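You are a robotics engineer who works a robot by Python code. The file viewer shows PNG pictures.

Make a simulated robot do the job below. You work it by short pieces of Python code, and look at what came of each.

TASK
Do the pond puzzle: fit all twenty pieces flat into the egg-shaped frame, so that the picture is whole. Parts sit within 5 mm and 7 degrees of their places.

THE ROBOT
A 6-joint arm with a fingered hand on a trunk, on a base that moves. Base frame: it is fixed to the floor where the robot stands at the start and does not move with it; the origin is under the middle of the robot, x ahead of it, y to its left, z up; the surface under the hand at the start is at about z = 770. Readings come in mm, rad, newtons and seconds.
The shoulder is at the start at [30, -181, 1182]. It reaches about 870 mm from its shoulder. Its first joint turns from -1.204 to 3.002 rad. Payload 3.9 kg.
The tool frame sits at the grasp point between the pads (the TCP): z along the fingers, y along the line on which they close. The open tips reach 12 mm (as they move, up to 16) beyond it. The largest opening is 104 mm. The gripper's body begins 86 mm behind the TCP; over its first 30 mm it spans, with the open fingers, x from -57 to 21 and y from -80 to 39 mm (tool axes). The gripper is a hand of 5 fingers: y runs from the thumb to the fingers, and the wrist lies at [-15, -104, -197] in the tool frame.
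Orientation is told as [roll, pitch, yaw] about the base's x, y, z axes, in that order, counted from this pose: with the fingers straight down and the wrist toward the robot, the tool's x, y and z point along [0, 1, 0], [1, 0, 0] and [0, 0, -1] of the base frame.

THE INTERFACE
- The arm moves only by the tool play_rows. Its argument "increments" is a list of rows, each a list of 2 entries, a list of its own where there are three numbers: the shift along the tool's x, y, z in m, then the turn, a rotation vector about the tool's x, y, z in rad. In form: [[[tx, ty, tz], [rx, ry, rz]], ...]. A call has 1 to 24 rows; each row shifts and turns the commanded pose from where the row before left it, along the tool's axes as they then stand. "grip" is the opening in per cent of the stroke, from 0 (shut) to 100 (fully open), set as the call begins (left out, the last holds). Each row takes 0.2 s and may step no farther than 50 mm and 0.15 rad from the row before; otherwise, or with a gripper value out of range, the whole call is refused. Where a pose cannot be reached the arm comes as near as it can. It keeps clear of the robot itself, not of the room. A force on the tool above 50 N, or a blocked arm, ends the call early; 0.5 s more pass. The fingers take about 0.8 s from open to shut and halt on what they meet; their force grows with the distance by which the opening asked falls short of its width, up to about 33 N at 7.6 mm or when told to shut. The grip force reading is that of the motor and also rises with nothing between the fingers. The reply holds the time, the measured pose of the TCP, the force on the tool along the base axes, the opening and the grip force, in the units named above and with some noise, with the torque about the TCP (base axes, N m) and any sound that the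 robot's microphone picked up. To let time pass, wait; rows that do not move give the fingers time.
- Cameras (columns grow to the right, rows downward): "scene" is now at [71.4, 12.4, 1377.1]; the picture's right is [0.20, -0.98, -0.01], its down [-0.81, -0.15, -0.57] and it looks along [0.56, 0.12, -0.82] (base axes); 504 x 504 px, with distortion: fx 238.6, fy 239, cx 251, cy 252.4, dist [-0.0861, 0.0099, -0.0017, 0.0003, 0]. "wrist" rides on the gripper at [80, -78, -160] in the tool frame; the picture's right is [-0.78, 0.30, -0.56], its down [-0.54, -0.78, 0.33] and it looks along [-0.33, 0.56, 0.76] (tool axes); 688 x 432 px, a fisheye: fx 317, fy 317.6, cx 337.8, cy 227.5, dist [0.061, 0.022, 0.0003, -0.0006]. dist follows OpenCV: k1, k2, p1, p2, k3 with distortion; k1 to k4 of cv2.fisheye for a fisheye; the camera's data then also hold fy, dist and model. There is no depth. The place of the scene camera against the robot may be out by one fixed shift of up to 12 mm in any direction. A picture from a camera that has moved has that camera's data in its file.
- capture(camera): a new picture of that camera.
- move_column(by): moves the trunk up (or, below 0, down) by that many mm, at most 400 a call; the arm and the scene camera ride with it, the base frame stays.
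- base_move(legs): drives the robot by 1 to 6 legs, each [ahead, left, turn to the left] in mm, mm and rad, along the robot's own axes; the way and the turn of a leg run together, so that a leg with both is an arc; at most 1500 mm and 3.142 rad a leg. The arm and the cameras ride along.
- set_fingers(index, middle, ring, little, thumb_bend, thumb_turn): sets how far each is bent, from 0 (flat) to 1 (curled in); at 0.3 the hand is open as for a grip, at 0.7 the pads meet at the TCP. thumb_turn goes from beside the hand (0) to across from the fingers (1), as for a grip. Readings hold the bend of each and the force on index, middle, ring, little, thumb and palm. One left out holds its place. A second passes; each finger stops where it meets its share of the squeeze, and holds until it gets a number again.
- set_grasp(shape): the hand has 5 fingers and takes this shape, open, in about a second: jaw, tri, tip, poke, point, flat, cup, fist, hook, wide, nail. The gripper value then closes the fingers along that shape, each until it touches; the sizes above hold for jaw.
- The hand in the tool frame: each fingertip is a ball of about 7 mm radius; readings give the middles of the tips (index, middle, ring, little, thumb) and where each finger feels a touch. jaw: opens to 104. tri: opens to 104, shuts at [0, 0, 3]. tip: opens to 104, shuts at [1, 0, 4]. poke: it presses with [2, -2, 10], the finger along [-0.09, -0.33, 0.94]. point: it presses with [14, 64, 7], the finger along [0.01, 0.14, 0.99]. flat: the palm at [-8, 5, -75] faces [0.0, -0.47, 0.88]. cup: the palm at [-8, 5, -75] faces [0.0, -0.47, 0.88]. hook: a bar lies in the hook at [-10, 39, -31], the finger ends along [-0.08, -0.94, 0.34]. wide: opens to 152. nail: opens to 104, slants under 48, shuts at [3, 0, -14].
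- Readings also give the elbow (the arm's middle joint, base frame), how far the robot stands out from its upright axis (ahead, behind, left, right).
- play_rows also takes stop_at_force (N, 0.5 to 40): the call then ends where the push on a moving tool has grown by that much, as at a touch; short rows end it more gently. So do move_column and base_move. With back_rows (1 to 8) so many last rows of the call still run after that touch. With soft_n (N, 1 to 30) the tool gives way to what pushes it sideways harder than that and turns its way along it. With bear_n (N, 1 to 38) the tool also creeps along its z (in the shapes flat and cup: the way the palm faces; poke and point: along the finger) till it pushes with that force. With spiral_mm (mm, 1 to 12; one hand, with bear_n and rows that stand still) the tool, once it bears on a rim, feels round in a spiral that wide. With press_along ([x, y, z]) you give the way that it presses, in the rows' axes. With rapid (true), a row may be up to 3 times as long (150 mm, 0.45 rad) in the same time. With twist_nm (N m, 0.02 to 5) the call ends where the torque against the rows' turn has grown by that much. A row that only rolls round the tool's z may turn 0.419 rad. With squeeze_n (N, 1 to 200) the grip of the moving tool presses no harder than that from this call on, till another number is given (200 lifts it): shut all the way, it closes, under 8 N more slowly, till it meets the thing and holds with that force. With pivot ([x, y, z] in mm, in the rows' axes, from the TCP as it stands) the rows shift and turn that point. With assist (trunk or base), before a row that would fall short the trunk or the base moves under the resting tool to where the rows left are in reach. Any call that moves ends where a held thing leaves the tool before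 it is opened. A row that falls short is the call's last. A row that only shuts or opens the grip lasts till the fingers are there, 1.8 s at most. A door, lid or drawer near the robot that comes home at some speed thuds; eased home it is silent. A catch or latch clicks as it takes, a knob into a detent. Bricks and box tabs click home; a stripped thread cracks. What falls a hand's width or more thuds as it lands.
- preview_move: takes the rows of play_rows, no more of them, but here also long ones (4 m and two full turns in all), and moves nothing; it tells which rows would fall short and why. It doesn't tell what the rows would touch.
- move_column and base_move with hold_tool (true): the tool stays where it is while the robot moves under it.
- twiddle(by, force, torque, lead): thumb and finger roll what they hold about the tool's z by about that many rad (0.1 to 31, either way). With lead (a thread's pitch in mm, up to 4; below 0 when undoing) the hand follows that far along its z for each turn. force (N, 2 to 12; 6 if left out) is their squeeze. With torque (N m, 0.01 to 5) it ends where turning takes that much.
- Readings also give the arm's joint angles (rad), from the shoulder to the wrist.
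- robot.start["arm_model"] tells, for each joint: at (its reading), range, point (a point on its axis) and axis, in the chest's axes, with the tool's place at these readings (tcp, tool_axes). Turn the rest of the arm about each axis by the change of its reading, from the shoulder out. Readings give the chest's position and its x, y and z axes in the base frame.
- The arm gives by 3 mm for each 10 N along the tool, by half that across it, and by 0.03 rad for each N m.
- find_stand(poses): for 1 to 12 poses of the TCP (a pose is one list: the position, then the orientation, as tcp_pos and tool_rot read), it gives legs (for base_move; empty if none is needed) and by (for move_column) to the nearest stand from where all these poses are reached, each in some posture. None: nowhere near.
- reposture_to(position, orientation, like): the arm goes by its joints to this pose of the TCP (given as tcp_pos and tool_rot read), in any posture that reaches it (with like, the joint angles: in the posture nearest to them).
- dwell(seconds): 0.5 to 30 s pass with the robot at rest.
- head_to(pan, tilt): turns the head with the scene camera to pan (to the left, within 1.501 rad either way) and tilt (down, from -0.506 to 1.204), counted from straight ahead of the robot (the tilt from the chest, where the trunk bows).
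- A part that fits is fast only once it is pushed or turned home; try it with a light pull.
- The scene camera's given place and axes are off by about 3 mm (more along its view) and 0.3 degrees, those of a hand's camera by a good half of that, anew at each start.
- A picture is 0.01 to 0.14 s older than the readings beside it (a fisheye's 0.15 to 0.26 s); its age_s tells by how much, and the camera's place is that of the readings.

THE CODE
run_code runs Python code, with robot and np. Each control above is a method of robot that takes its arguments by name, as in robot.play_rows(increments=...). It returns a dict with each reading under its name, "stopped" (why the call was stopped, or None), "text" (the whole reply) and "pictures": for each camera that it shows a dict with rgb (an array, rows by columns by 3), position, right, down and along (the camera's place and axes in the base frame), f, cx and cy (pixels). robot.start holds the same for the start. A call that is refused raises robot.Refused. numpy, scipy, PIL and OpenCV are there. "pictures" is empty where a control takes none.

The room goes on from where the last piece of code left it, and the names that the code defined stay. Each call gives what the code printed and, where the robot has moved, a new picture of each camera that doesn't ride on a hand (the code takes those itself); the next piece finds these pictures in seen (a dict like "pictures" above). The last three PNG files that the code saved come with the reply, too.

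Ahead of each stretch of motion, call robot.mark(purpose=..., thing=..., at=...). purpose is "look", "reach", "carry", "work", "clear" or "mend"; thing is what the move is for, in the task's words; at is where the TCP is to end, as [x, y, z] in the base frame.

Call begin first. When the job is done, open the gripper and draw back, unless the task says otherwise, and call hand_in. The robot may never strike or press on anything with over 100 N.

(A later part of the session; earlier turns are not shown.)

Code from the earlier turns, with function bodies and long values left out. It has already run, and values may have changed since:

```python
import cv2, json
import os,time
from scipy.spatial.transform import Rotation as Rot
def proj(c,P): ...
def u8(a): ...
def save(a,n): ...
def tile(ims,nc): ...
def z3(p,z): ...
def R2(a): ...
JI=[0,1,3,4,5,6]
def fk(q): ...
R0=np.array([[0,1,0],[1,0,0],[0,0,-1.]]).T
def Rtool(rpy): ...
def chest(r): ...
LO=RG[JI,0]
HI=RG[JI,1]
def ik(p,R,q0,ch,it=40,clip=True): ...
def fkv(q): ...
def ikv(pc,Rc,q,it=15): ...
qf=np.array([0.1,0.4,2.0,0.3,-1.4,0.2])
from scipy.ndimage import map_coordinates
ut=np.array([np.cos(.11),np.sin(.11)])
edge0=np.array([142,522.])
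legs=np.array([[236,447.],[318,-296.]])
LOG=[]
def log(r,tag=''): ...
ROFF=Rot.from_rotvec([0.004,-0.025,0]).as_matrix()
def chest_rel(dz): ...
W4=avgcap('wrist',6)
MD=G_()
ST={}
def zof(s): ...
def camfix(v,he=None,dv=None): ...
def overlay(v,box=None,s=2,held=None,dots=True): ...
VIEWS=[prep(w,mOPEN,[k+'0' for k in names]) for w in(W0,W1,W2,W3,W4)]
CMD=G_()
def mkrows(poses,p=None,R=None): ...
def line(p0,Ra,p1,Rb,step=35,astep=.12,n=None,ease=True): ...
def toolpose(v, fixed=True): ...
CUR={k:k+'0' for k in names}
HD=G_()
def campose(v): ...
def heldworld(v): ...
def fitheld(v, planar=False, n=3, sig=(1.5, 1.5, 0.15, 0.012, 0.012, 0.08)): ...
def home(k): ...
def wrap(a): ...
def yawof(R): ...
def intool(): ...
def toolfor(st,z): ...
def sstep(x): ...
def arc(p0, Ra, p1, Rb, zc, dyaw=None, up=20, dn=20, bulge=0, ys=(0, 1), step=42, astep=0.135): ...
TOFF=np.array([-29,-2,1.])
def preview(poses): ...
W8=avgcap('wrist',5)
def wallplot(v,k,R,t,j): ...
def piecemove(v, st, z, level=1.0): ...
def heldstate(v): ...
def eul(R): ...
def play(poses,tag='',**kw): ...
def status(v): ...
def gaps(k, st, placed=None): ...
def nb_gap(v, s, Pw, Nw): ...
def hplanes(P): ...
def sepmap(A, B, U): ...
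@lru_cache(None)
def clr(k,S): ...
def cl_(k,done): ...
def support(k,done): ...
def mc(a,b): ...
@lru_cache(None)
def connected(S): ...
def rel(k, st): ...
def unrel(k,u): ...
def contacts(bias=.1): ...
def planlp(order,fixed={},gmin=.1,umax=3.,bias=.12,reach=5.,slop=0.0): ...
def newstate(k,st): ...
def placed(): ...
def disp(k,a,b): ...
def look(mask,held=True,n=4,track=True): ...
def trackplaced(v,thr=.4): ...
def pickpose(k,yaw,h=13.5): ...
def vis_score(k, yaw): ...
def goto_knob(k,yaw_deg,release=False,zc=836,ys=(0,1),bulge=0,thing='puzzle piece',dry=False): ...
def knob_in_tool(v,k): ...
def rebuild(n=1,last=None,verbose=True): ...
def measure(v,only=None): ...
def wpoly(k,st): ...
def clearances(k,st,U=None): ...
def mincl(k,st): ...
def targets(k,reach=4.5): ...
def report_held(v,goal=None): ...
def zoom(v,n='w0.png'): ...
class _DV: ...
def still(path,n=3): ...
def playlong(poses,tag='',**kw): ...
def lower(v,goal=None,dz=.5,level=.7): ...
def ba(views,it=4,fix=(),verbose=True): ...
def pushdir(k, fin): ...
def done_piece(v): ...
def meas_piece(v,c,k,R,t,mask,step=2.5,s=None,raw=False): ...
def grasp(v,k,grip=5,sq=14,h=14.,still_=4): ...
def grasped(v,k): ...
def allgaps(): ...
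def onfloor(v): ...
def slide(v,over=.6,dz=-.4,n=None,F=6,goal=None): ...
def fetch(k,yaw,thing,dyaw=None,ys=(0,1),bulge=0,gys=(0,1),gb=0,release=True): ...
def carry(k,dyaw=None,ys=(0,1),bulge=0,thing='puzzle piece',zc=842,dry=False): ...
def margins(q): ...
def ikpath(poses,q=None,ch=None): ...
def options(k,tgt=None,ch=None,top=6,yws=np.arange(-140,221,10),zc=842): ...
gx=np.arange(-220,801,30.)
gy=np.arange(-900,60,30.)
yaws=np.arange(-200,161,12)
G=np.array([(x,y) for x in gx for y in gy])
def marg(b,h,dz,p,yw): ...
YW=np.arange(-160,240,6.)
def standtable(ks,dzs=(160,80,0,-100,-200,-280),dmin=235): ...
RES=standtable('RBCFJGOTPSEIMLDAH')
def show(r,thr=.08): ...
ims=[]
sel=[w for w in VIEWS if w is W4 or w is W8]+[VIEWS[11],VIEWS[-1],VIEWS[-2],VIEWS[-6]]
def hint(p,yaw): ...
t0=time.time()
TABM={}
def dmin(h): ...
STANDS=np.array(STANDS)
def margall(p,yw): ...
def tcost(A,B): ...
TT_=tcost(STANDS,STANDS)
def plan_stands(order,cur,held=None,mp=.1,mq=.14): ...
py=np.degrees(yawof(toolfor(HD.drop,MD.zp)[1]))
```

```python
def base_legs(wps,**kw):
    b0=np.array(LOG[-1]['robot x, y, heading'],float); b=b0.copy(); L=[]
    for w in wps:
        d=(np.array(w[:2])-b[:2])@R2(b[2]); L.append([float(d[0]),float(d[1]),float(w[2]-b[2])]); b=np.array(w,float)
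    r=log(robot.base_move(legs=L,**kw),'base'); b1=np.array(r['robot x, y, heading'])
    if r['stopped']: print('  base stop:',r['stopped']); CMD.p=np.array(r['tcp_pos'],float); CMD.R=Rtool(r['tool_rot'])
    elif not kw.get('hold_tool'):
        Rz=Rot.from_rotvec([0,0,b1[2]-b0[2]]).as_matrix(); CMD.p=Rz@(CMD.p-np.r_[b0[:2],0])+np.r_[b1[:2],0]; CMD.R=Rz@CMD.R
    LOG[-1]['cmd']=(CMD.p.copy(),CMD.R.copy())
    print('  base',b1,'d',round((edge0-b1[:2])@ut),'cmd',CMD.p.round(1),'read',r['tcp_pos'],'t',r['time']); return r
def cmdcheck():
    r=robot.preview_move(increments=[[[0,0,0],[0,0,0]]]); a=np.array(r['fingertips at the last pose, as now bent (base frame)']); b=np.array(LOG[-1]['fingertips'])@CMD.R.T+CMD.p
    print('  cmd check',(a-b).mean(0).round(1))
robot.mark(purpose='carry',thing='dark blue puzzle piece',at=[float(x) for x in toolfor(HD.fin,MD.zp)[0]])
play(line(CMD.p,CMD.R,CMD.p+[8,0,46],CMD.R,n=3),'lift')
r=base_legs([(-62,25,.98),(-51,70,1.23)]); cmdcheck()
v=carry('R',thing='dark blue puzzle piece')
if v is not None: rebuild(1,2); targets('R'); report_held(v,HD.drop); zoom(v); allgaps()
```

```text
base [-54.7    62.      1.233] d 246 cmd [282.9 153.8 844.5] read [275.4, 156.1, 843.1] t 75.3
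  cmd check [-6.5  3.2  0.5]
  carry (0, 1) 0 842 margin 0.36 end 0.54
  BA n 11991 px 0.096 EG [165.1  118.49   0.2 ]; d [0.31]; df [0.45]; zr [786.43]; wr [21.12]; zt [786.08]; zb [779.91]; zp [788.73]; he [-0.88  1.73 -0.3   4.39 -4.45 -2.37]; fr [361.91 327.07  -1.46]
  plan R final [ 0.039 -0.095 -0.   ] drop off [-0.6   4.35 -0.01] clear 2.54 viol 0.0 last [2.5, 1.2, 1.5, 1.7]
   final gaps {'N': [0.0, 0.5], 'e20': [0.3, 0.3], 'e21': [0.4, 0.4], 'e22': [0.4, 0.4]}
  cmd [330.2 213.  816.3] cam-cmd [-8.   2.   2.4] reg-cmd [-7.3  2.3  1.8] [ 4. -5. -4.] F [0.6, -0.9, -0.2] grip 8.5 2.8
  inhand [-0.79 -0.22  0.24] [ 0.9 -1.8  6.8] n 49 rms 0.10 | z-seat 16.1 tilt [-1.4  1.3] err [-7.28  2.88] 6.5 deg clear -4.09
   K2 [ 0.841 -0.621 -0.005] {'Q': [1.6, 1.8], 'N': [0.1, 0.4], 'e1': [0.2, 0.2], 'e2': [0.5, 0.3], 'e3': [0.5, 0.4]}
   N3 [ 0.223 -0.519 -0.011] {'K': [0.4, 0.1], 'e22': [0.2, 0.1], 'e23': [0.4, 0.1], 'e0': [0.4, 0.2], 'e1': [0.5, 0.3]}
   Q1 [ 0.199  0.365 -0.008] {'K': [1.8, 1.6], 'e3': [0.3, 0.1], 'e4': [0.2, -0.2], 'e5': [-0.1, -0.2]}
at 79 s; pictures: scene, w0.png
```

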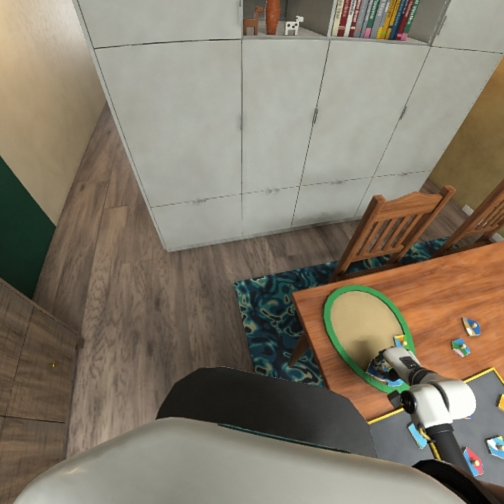

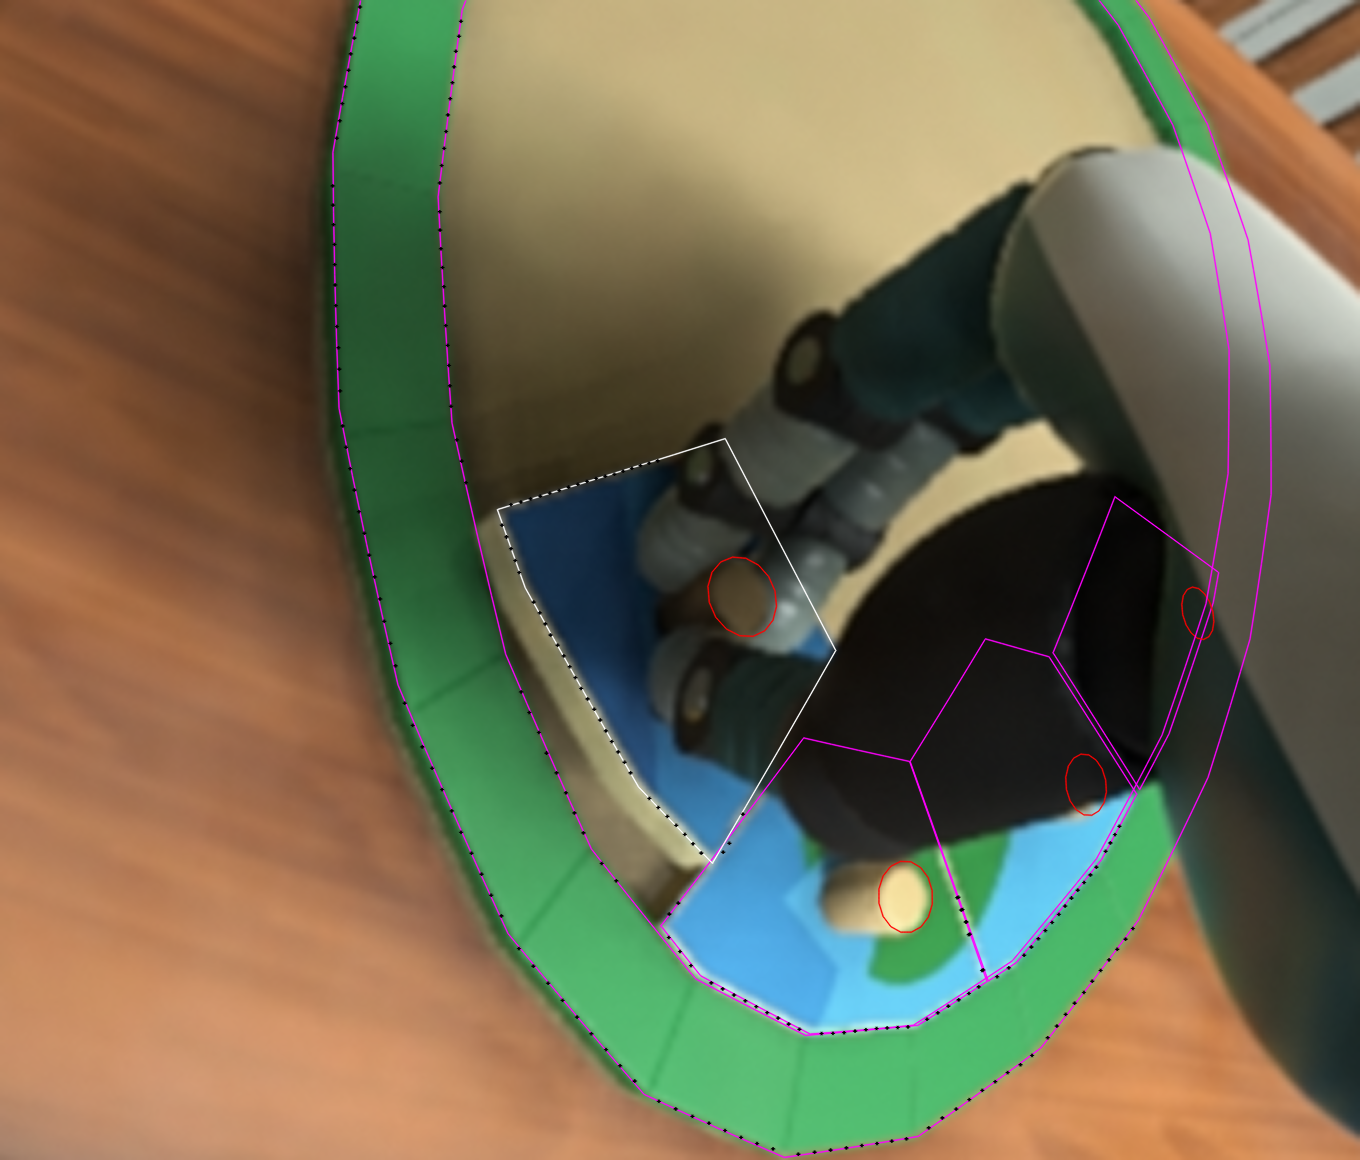

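```python
def resync():
    r=robot.preview_move(increments=[[[0,0,0],[0,0,0]]]); a=np.array(r['fingertips at the last pose, as now bent (base frame)']); b=np.array(LOG[-1]['fingertips'])@CMD.R.T+CMD.p
    CMD.p=CMD.p+(a-b).mean(0); LOG[-1]['cmd']=(CMD.p.copy(),CMD.R.copy()); return (a-b).mean(0)
print(resync()); v['cmd']=(CMD.p.copy(),CMD.R.copy())
v=lower(v,dz=0); zoom(v,'w1.png')
if heldstate(v)[1]<MD.zp+2: v=slide(v,over=.8); zoom(v)
```

```text
[-6.349  3.114  0.623]
  stop: stopped in row 8: the force on the tool changed by as much as was asked; the commanded pos [0.1, 0.8, -0.2]
  shifted:  N(0.9,0.5,-0.3)
  cmd [331.3 213.  802.1] cam-cmd [ 1.4 -1.5  1.7] reg-cmd [ 2.3 -1.2  1.6] [ 9. -8. -6.] F [0.1, 0.8, -0.2] grip 7.8 3.3
  inhand [-0.81 -0.45  0.48] [ 1.1 -2.   5.5] n 50 rms 0.08 | z-seat 1.9 tilt [-0.8  0.5] err [ 3.02 -0.39] -1.3 deg clear 0.09
  cmd [328.5 208.4 799.9] cam-cmd [ 1.  -0.1  2.2] reg-cmd [2.2 0.  2. ] [ 11. -11. -11.] F [1.4, 0.7, 2.3] grip 8.2 3.1
  inhand [-0.6  -0.54  0.92] [ 0.7 -1.8  4.4] n 51 rms 0.08 | z-seat 0.5 tilt [-0.2 -0.2] err [-0.62  0.46] -1.4 deg clear -0.21
   flat: err [-0.46  0.67] -1.3 gaps {'N': [1.9, 1.6], 'e20': [1.0, 0.7], 'e21': [0.9, 0.1], 'e22': [0.5, 0.1]}
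at 82 s; pictures: scene, w1.png, w0.png
```

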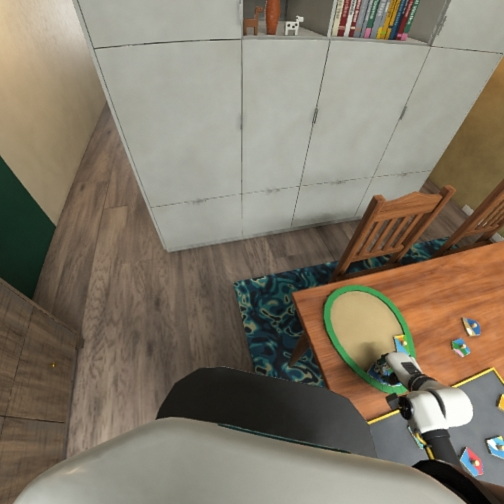

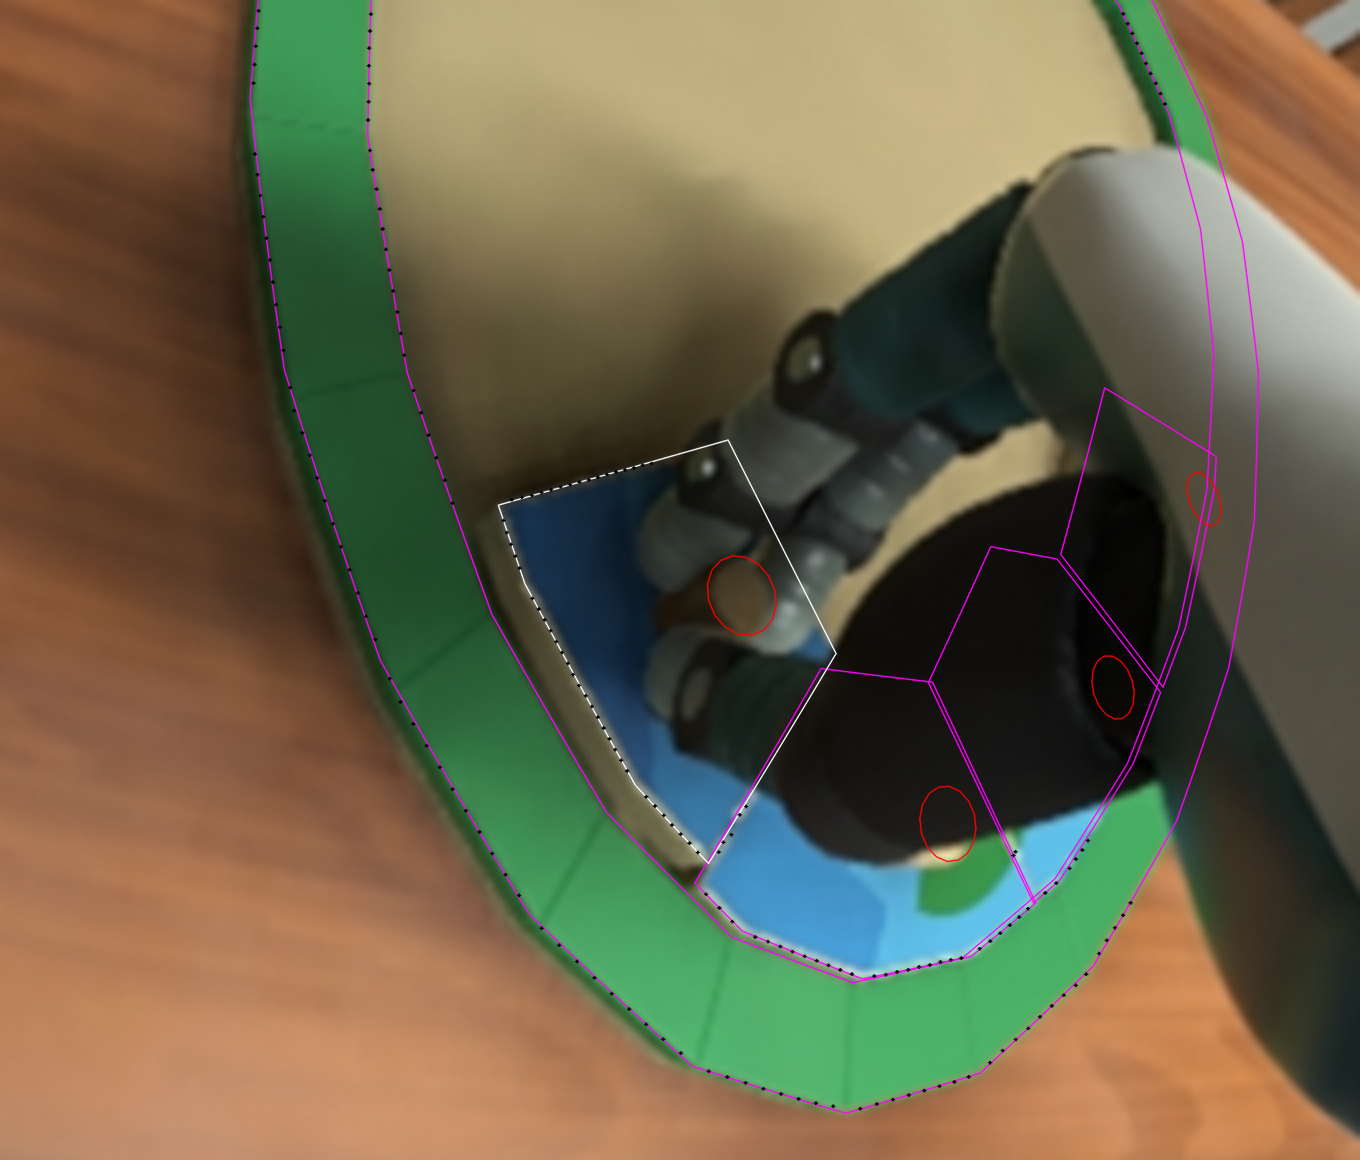

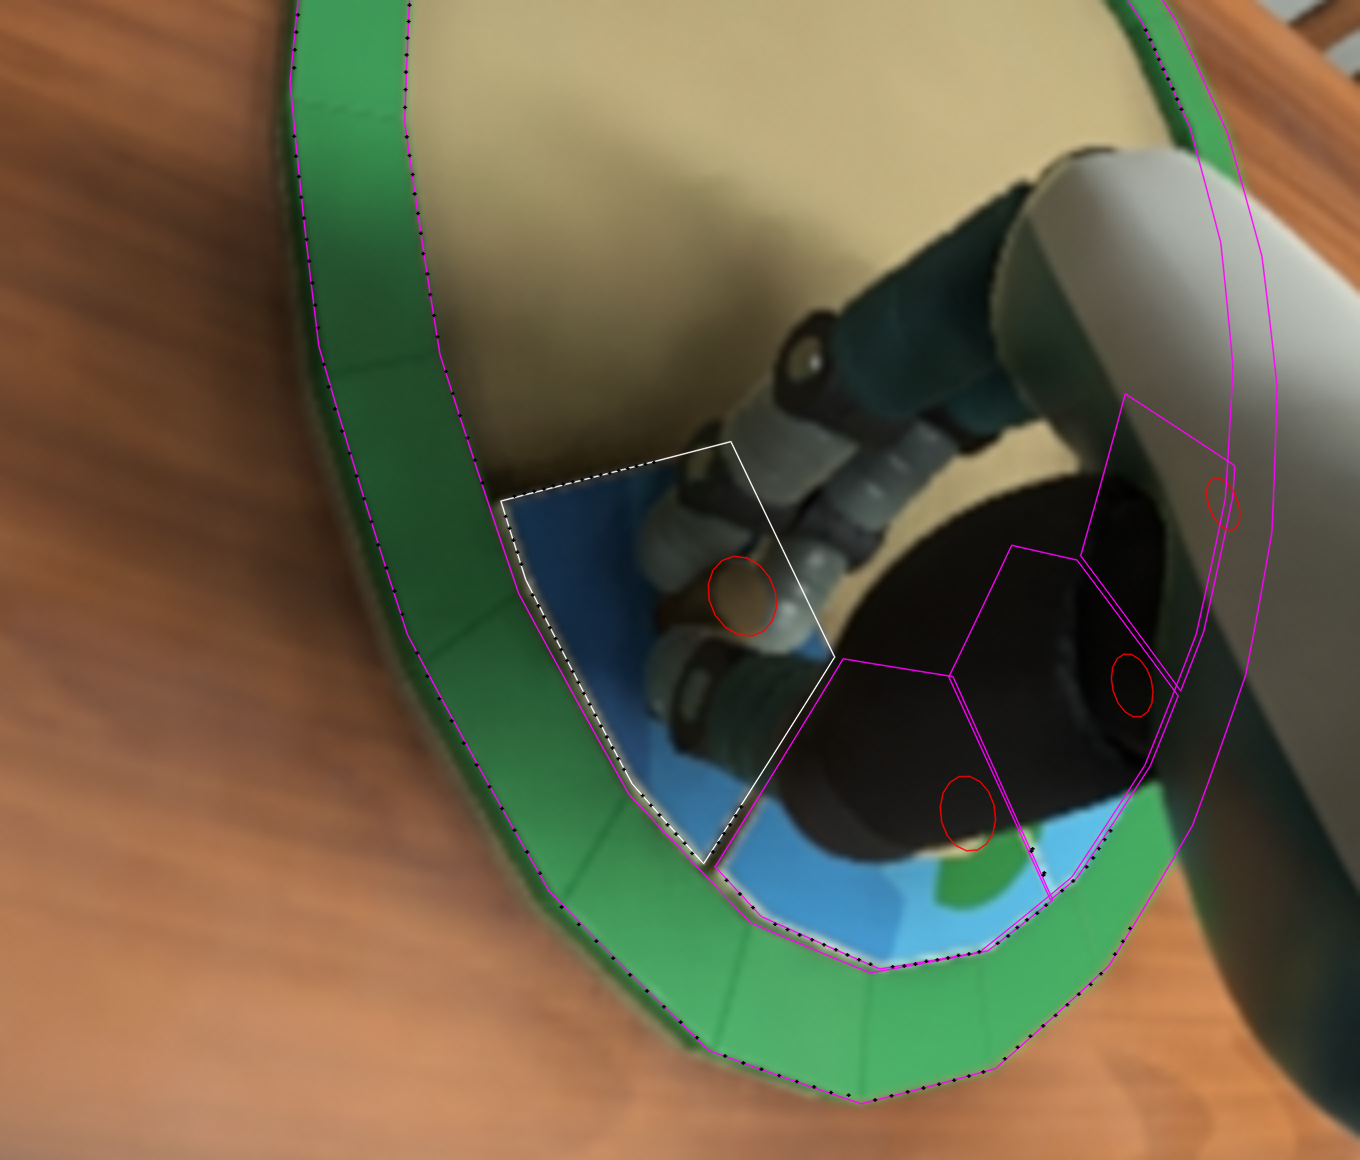

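```python
def jac(L):
    c=chest(L); c2=(c[0]+c[1]@TOFF,c[1]@ROFF); q=np.array(L['joint angles'])[JI]; t,Rt,pts,axs=fk(q)
    return np.vstack([c2[1]@np.cross(axs,t-pts).T,c2[1]@axs.T]),c2,q
prev=None
for w in VIEWS:
    if 'cmd' not in w or w.get('dvk'): continue
    L=LOG[w['log']]; J,c2,q=jac(L); cp,cR=w['cmd']
    a,A=toolpose(w,False); b,B=toolpose(w)
    e1=np.linalg.solve(J,np.r_[a-cp,Rot.from_matrix(A@cR.T).as_rotvec()])*1e3; e2=np.linalg.solve(J,np.r_[b-a,Rot.from_matrix(B@A.T).as_rotvec()])*1e3
    dn=np.linalg.solve(J,[0,0,-10,0,0,0])*1e3
    dq=(q-np.array(LOG[w['log']-1]['joint angles'])[JI])*1e3
    print('%-6s'%L['tag'],'err',e1.round(0),'hidden',e2.round(0),'moved',dq.round(0),'down',dn.round(0),'F',np.round(L['contact_force']),np.round(L['chest position'],0))
```

```text
dwell  err [-3.  3.  6.  4.  3.  4.] hidden [-3. -0.  4.  0. -0. -0.] moved [0. 0. 2. 0. 0. 0.] down [  4.  -1. -37.   5.  28. -18.] F [-1. -0. -0.] [ -81.  -32. 1346.]
lower  err [-5.  4. 12.  5.  1.  7.] hidden [ 2.  0. -6.  0.  1. -3.] moved [ 13.   7. -61.  40.  33. -40.] down [  6.  -1. -40.   6.  28. -20.] F [ 1.  0. -1.] [ -81.  -32. 1346.]
slide  err [-3.  2. 10.  4. -1.  3.] hidden [-0.  0.  0. -2. -0.  0.] moved [-21.   9.  26.   5.   0.   5.] down [  5.  -1. -39.   6.  28. -20.] F [ 2.  2. -0.] [ -80.  -32. 1346.]
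reach  err [  4. -13.  -2.  -6.  -2.  -6.] hidden [ 4.  2. -3.  2. -1.  3.] moved [-741.  237.  800.  101.   64.  229.] down [  5. -14. -32.   0.  16. -26.] F [0. 1. 1.] [ -82.  -34. 1345.]
close  err [-3. -2.  6. -0. -0. -0.] hidden [ 1.  2. -1.  1.  1.  4.] moved [-2.  0.  4. -2.  0.  3.] down [  7. -12. -34.   2.  16. -26.] F [ 0. -2. -0.] [ -82.  -34. 1345.]
carry  err [-10.  -3.  24.  -6.  -8.   8.] hidden [ 3. -0. -6. -0.  0. -3.] moved [ 888. -309. -885. -290.   -9.   28.] down [  6.   1. -40.   8.  32. -16.] F [-0. -0. -0.] [ -82.  -32. 1346.]
lower  err [-3.  1. 10.  0. -4.  2.] hidden [-1. -2.  1. -4. -2. -0.] moved [  42.   12. -117.   40.   51.  -31.] down [ 10.   1. -47.  11.  34. -19.] F [-0.  1. -0.] [ -82.  -32. 1346.]
slide  err [-0.  0.  6. -2. -5.  5.] hidden [ 1. -2. -3. -2.  2. -1.] moved [  4.  12.  -4.  26. -14. -23.] down [ 10.   1. -48.  10.  33. -20.] F [-1.  1.  1.] [ -82.  -32. 1346.]
reach  err [ -8.  -1.   9. -11.   6.   4.] hidden [-3.  6. -0.  4.  6.  1.] moved [-1232.   885.  1085.   669.   344.   -26.] down [ 29. -53. -31.   2. -37. -47.] F [0. 1. 0.] [ -81.  -36. 1346.]
close  err [-7.  4.  3.  2.  8. -4.] hidden [-2.  3.  2.  1.  4.  4.] moved [-2.  3. -3.  7.  6. -4.] down [ 23. -39. -34.  -1. -22. -39.] F [-1.  1.  3.] [ -81.  -36. 1346.]
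carry  err [-10.  -2.  10. -17.   5.  14.] hidden [ 2. -0. -3.  1.  1. -3.] moved [ 219. -402. -150. -599.  -84.  649.] down [ 15. -28. -32.   7.   6. -39.] F [ 1. -1. -0.] [ -96.   24. 1346.]
lower  err [-12.   5.   4. -17.  19.  20.] hidden [ 2.  1. -2.  3.  0. -3.] moved [  1. -35. -63. -71.  70. 102.] down [ 16. -25. -33.  10.   9. -38.] F [ 0.  1. -0.] [ -96.   24. 1346.]
slide  err [-10.  -2.   6. -28.  18.  23.] hidden [ 1.  2. -3.  2.  2. -0.] moved [-14.  13.   0.  40.  19. -41.] down [ 17. -25. -33.  12.   7. -40.] F [1. 1. 2.] [ -96.   24. 1346.]
at 82 s; pictures: none, as the robot has not moved
```

```python
rebuild(1,2); targets('R'); onfloor(v)
HD.fin=unrel('R',np.array([.5,.1,0])); print(gaps('R',HD.fin))
v=slide(v,over=.9,dz=0,goal=HD.fin+np.r_[R2(MD.fr[2])@[1.2,.2],0.004]); zoom(v); allgaps()
```

```text
BA n 12552 px 0.096 EG [165.13 118.53   0.2 ]; d [0.31]; df [0.46]; zr [786.4]; wr [21.12]; zt [786.06]; zb [779.91]; zp [788.78]; he [-0.87  1.74 -0.25  4.16 -4.48 -1.96]; fr [361.75 327.16  -1.46]
  plan R final [ 0.572 -0.    -0.   ] drop off [-0.3   4.35 -0.01] clear 2.68 viol 0.0 last [2.6, 1.2, 1.5, 1.7]
   final gaps {'N': [0.5, 0.9], 'e20': [0.2, 0.2], 'e21': [0.1, 0.1], 'e22': [-0.0, -0.0]}
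{'N': [0.4, 0.9], 'e20': [0.3, 0.3], 'e21': [0.2, 0.2], 'e22': [0.1, 0.1]}
  cmd [329.6 206.2 799.9] cam-cmd [ 2.8 -0.4  2. ] reg-cmd [ 2.6 -0.8  2.2] [10. -7. -9.] F [-1.4, 1.5, 0.1] grip 11.6 2.5
  inhand [-1.14  0.2   0.11] [ 0.1 -0.8  0. ] n 50 rms 0.05 | z-seat 0.3 tilt [0.  0.9] err [ 0.97 -0.92] 0.3 deg clear -0.95
   flat: err [ 1.15 -0.67] 0.6 gaps {'N': [-1.2, -0.3], 'e20': [0.5, 0.7], 'e21': [0.3, 0.7], 'e22': [0.2, 0.3]}
   K2 [ 0.848 -0.617 -0.004] {'Q': [1.6, 1.8], 'N': [-1.0, -0.7], 'e1': [0.2, 0.2], 'e2': [0.4, 0.3], 'e3': [0.5, 0.5]}
   N4 [-0.095  0.536 -0.01 ] {'K': [-0.7, -1.0], 'e22': [1.1, 0.9], 'e23': [0.9, 0.6], 'e0': [0.5, 0.3], 'e1': [0.2, -0.0]}
   Q1 [ 0.199  0.365 -0.008] {'K': [1.8, 1.6], 'e3': [0.3, 0.1], 'e4': [0.2, -0.2], 'e5': [-0.1, -0.2]}
at 84 s; pictures: scene, w0.png
```

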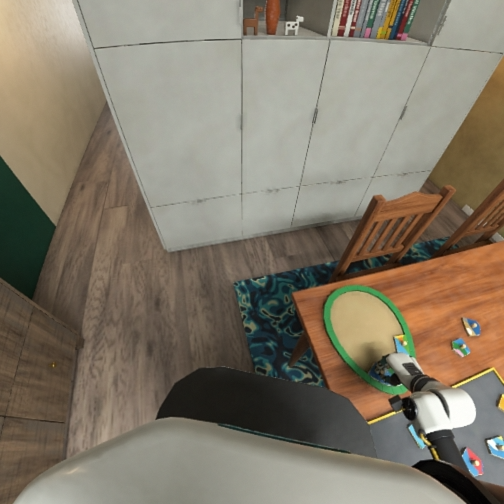

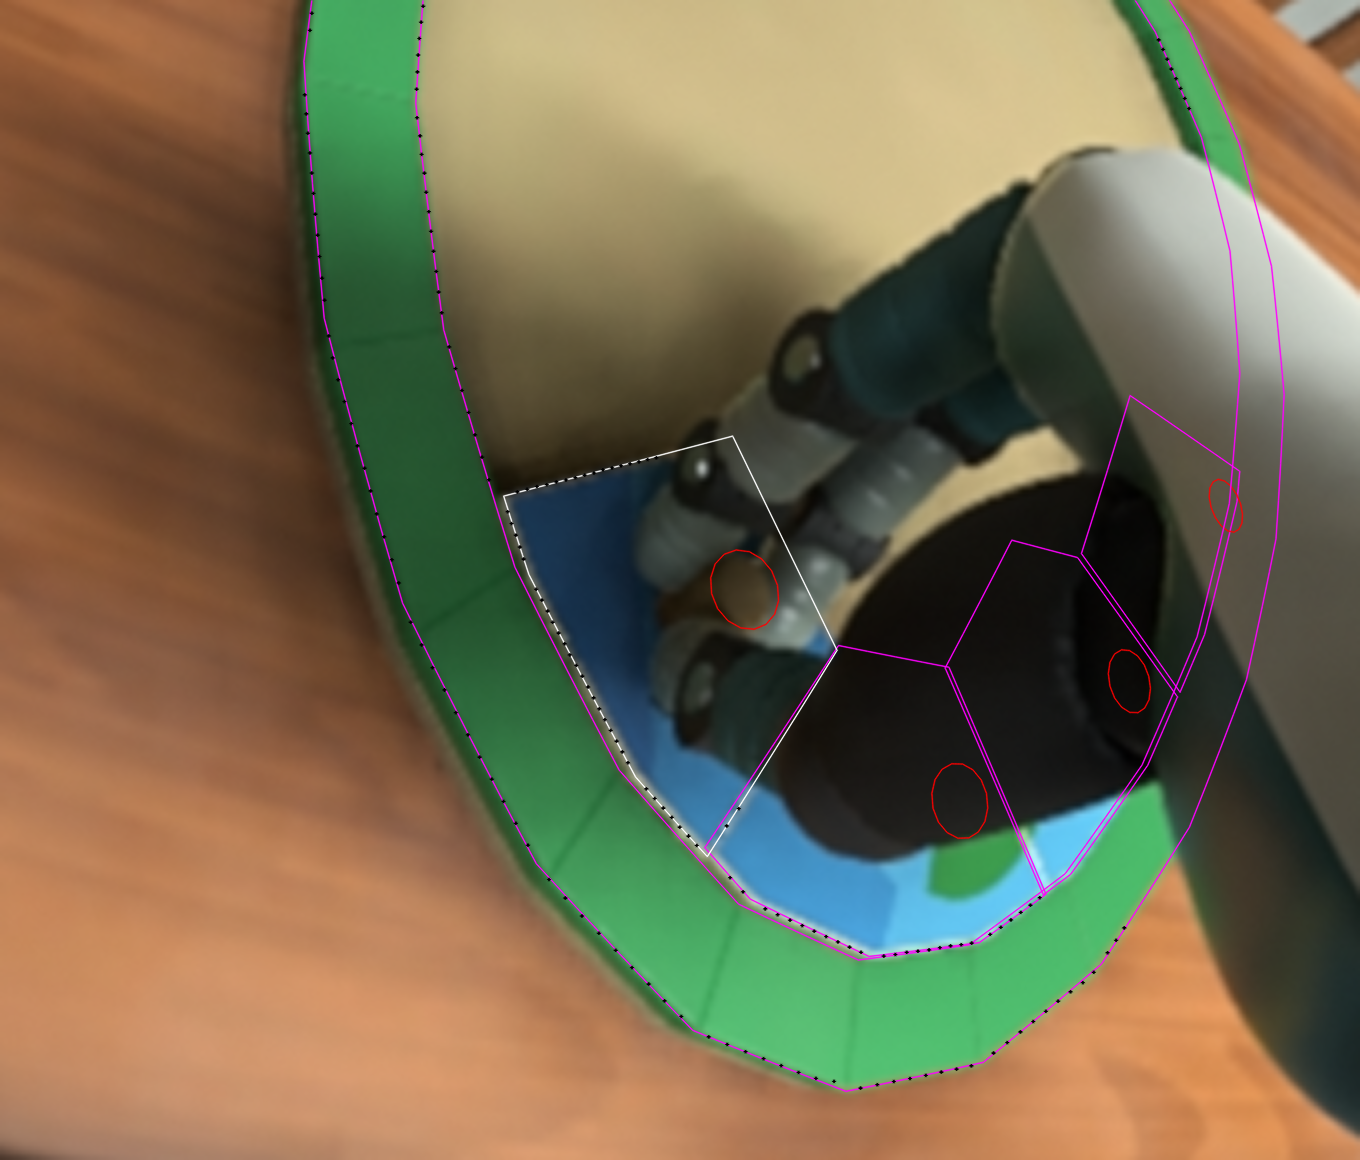

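```python
done_piece(v)
print(ST['B0'],ST['C0'],ST['A0'],MD.sig.get('B0'),MD.sig.get('C0'))
op=options('B'); print(op)
```

```text
[658.754 230.034  -3.698] [864.057 122.621  -3.828] [752.063 288.853  -1.697] [0.635 0.561 0.007] [0.9   0.735 0.025]
[(0.094, 0.31, 40, 128, (0, 1), 0, 0.12), (0.089, 0.33, 30, 128, (0, 1), 0, 0.11), (0.079, 0.32, 20, 128, (0, 1), 0, 0.11), (0.056, 0.29, 10, 128, (0, 1), 0, 0.11), (-0.01, 0.23, 0, 128, (0, 1), 0, 0.11), (-0.016, 0.18, 50, 128, (0, 1), 0, 0.13)]
at 84 s; pictures: none, as the robot has not moved
```

```python
v=goto_knob('B',30,release=True,thing='puzzle piece with lily pad and flower')
ST['C0'][2]-=0.12
for i in range(3): rebuild(1,1)
print(knob_in_tool(v,'B'),ST['C0'],ST['A0'])
save(overlay(v),'w0.png')
```

```text
cmd [657.2 229.1 821.9] cam-cmd [ 2.4 -1.9  2.2] reg-cmd [ 3.2 -0.5  4.3] [  7. -12.  -7.] F [0.1, -0.5, 0.2] grip 0.1 32.1
  BA n 12958 px 0.097 EG [165.04 118.47   0.2 ]; d [0.3]; df [0.46]; zr [786.42]; wr [21.11]; zt [786.07]; zb [780.12]; zp [788.8]; he [-1.01  1.66 -0.36  4.17 -4.75 -2.07]; fr [361.64 326.98  -1.46]
  BA n 12952 px 0.097 EG [165.02 118.46   0.2 ]; d [0.3]; df [0.47]; zr [786.43]; wr [21.11]; zt [786.09]; zb [780.19]; zp [788.81]; he [-1.03  1.67 -0.37  4.2  -4.73 -2.08]; fr [361.61 326.93  -1.46]
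  BA n 12953 px 0.097 EG [165.01 118.46   0.2 ]; d [0.29]; df [0.47]; zr [786.44]; wr [21.11]; zt [786.09]; zb [780.2]; zp [788.82]; he [-1.04  1.67 -0.37  4.19 -4.74 -2.08]; fr [361.6  326.92  -1.46]
[ 2.367 -1.673 45.665] [863.293 122.259  -3.826] [751.077 287.939  -1.699]
at 90 s; pictures: scene, w0.png
```

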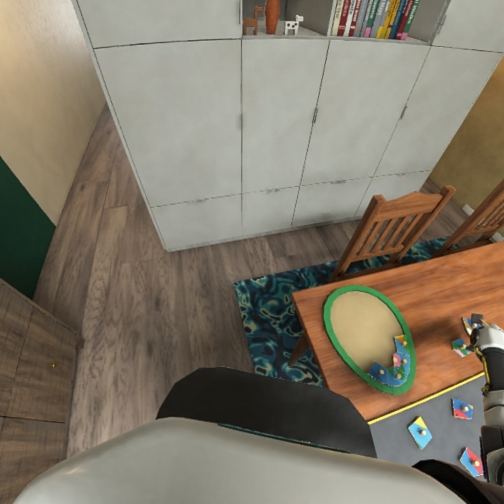

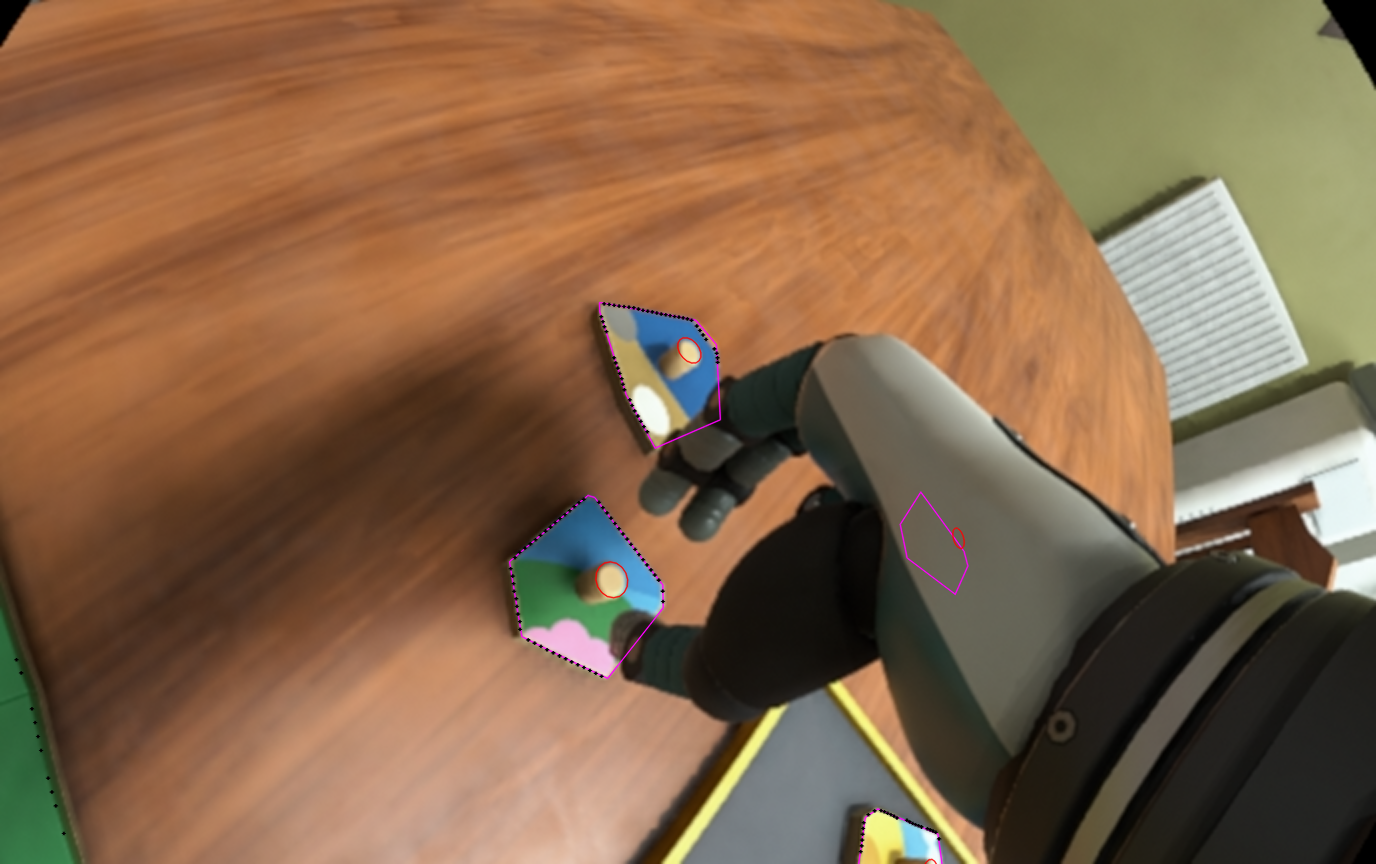

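```python
def resync(verbose=True):
    def pv(t,r): return np.array(robot.preview_move(increments=[[t,r]])['fingertips at the last pose, as now bent (base frame)']).mean(0)
    z=[0,0,0]; a=pv(z,z); p=(a+pv(z,[np.pi,0,0])+pv(z,[0,np.pi,0])+pv(z,[0,0,np.pi]))/4
    x=pv([2.,0,0],z)-a; y=pv([0,2.,0],z)-a; U,_,V=np.linalg.svd(np.stack([x,y,np.cross(x,y)/2000],1)); R=U@V
    if verbose: print('  resync',(p-CMD.p).round(1),(Rot.from_matrix(R@CMD.R.T).as_rotvec()*1e3).round(1))
    CMD.p,CMD.R=p,R; LOG[-1]['cmd']=(p.copy(),R.copy())
t0=time.time(); resync(); print(time.time()-t0); v['cmd']=(CMD.p.copy(),CMD.R.copy()); status(v)
w=grasp(v,'B',grip=4,sq=14); zoom(w,'w1.png')
targets('B'); v=carry('B',thing='puzzle piece with lily pad and flower',dyaw=128)
if v is not None: rebuild(1,2); targets('B'); report_held(v,HD.drop); zoom(v); allgaps()
```

```text
Traceback (most recent call last):
  File "code72", line 8, in <module>
    t0=time.time(); resync(); print(time.time()-t0); v['cmd']=(CMD.p.copy(),CMD.R.copy()); status(v)
                    ~~~~~~^^
  File "code72", line 5, in resync
    x=pv([2.,0,0],z)-a; y=pv([0,2.,0],z)-a; U,_,V=np.linalg.svd(np.stack([x,y,np.cross(x,y)/2000],1)); R=U@V
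      ~~^^^^^^^^^^^^
  File "code72", line 3, in pv
    def pv(t,r): return np.array(robot.preview_move(increments=[[t,r]])['fingertips at the last pose, as now bent (base frame)']).mean(0)
                                 ~~~~~~~~~~~~~~~~~~^^^^^^^^^^^^^^^^^^^^
Refused: 2.0 is not a number from -1.5 to 1.5
at 90 s; pictures: scene
```

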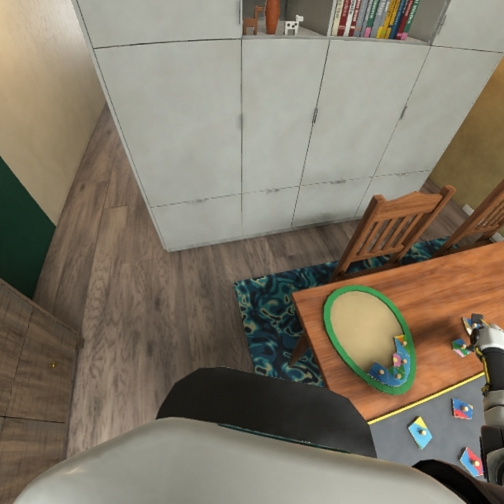

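```python
def resync(verbose=True):
    def pv(t,r): return np.array(robot.preview_move(increments=[[t,r]])['fingertips at the last pose, as now bent (base frame)']).mean(0)
    z=[0,0,0]; a=pv(z,z); p=(a+pv(z,[np.pi,0,0])+pv(z,[0,np.pi,0])+pv(z,[0,0,np.pi]))/4
    x=pv([1.,0,0],z)-a; y=pv([0,1.,0],z)-a; U,_,V=np.linalg.svd(np.stack([x,y,np.cross(x,y)/1000],1)); R=U@V
    if verbose: print('  resync',(p-CMD.p).round(1),(Rot.from_matrix(R@CMD.R.T).as_rotvec()*1e3).round(1))
    assert np.linalg.norm(p-LOG[-1]['tcp_pos'])<15
    CMD.p,CMD.R=p,R; LOG[-1]['cmd']=(p.copy(),R.copy())
t0=time.time(); resync(); print(time.time()-t0); v['cmd']=(CMD.p.copy(),CMD.R.copy()); status(v)
w=grasp(v,'B',grip=4,sq=14); zoom(w,'w1.png')
targets('B'); v=carry('B',thing='puzzle piece with lily pad and flower',dyaw=128)
if v is not None: rebuild(1,2); targets('B'); report_held(v,HD.drop); zoom(v); allgaps()
```

```text
resync [ 1.4 -2.6  2.7] [ 6.1 -3.4 -5.5]
4.101830005645752
  cmd [658.6 226.5 824.6] cam-cmd [ 1.   0.7 -0.5] reg-cmd [1.8 1.7 1.3] [-0. -6. -2.] F [0.1, -0.5, 0.2] grip 0.1 32.1
  grip 10.4 6.5 [5.2, 6.4, 0.0, 0.1, 7.0, 0.0] [-0.4, 0.2, -0.3] 93.9
  grasp turned it -2.5 deg; sd [0.083 0.063 0.005] n 43 rms 0.14 in tool [-1.7  1.9 13.5]
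  plan B final [ 0.627  0.252 -0.003] drop off [-1.05  4.35  0.  ] clear 2.44 viol 0.0 last [2.6, 1.1, 1.5, 1.6]
   final gaps {'R': [0.6, 0.1], 'N': [-0.1, -0.0], 'K': [-0.1, -0.1]}
  carry (0, 1) 0 842 margin 0.42 end 0.44
  shifted:  K(1.1,1.1,0.5) N(0.4,0.1,0.9) R(0.1,1.5,-0.1)
  BA n 13375 px 0.098 EG [165.01 118.46   0.2 ]; d [0.3]; df [0.45]; zr [786.45]; wr [21.11]; zt [786.04]; zb [780.26]; zp [788.76]; he [-1.25  1.76 -0.47  3.79 -4.2  -1.63]; fr [361.21 326.86  -1.46]
  plan B final [0.353 1.101 0.005] drop off [-0.9   4.35  0.  ] clear 2.32 viol 0.0 last [2.6, 1.0, 1.5, 1.7]
   final gaps {'R': [0.1, -0.1], 'N': [0.2, 0.0], 'K': [-0.1, -0.1]}
  cmd [367.6 246.4 816.3] cam-cmd [-0.7 -1.6  1.3] reg-cmd [ 0.1 -2.6  0.5] [ 0. -1. -1.] F [0.7, -0.7, -0.1] grip 8.9 6.8
  inhand [0.05 0.26 0.17] [ 0.5 -0.3 -1.3] n 40 rms 0.09 | z-seat 14.6 tilt [-0.5  0.2] err [-0.16 -3.26] -1.7 deg clear -0.56
   K3 [-0.152  0.615  0.005] {'Q': [-0.3, -0.1], 'N': [0.4, 0.1], 'e1': [0.1, 0.1], 'e2': [-0.0, 0.1], 'e3': [0.0, 0.1]}
   N5 [-0.129  1.021  0.01 ] {'K': [0.1, 0.4], 'R': [0.3, 0.4], 'e22': [0.9, 1.0], 'e23': [0.6, 0.8], 'e0': [0.3, 0.5], 'e1': [0.1, 0.3]}
   Q1 [ 0.388  0.007 -0.   ] {'K': [-0.1, -0.3], 'e3': [0.3, 0.2], 'e4': [0.3, 0.3], 'e5': [0.3, 0.3]}
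   R2 [-0.264  1.391  0.008] {'N': [0.4, 0.3], 'e20': [1.6, 1.7], 'e21': [1.5, 1.8], 'e22': [1.5, 1.7]}
at 101 s; pictures: scene, w1.png, w0.png
```

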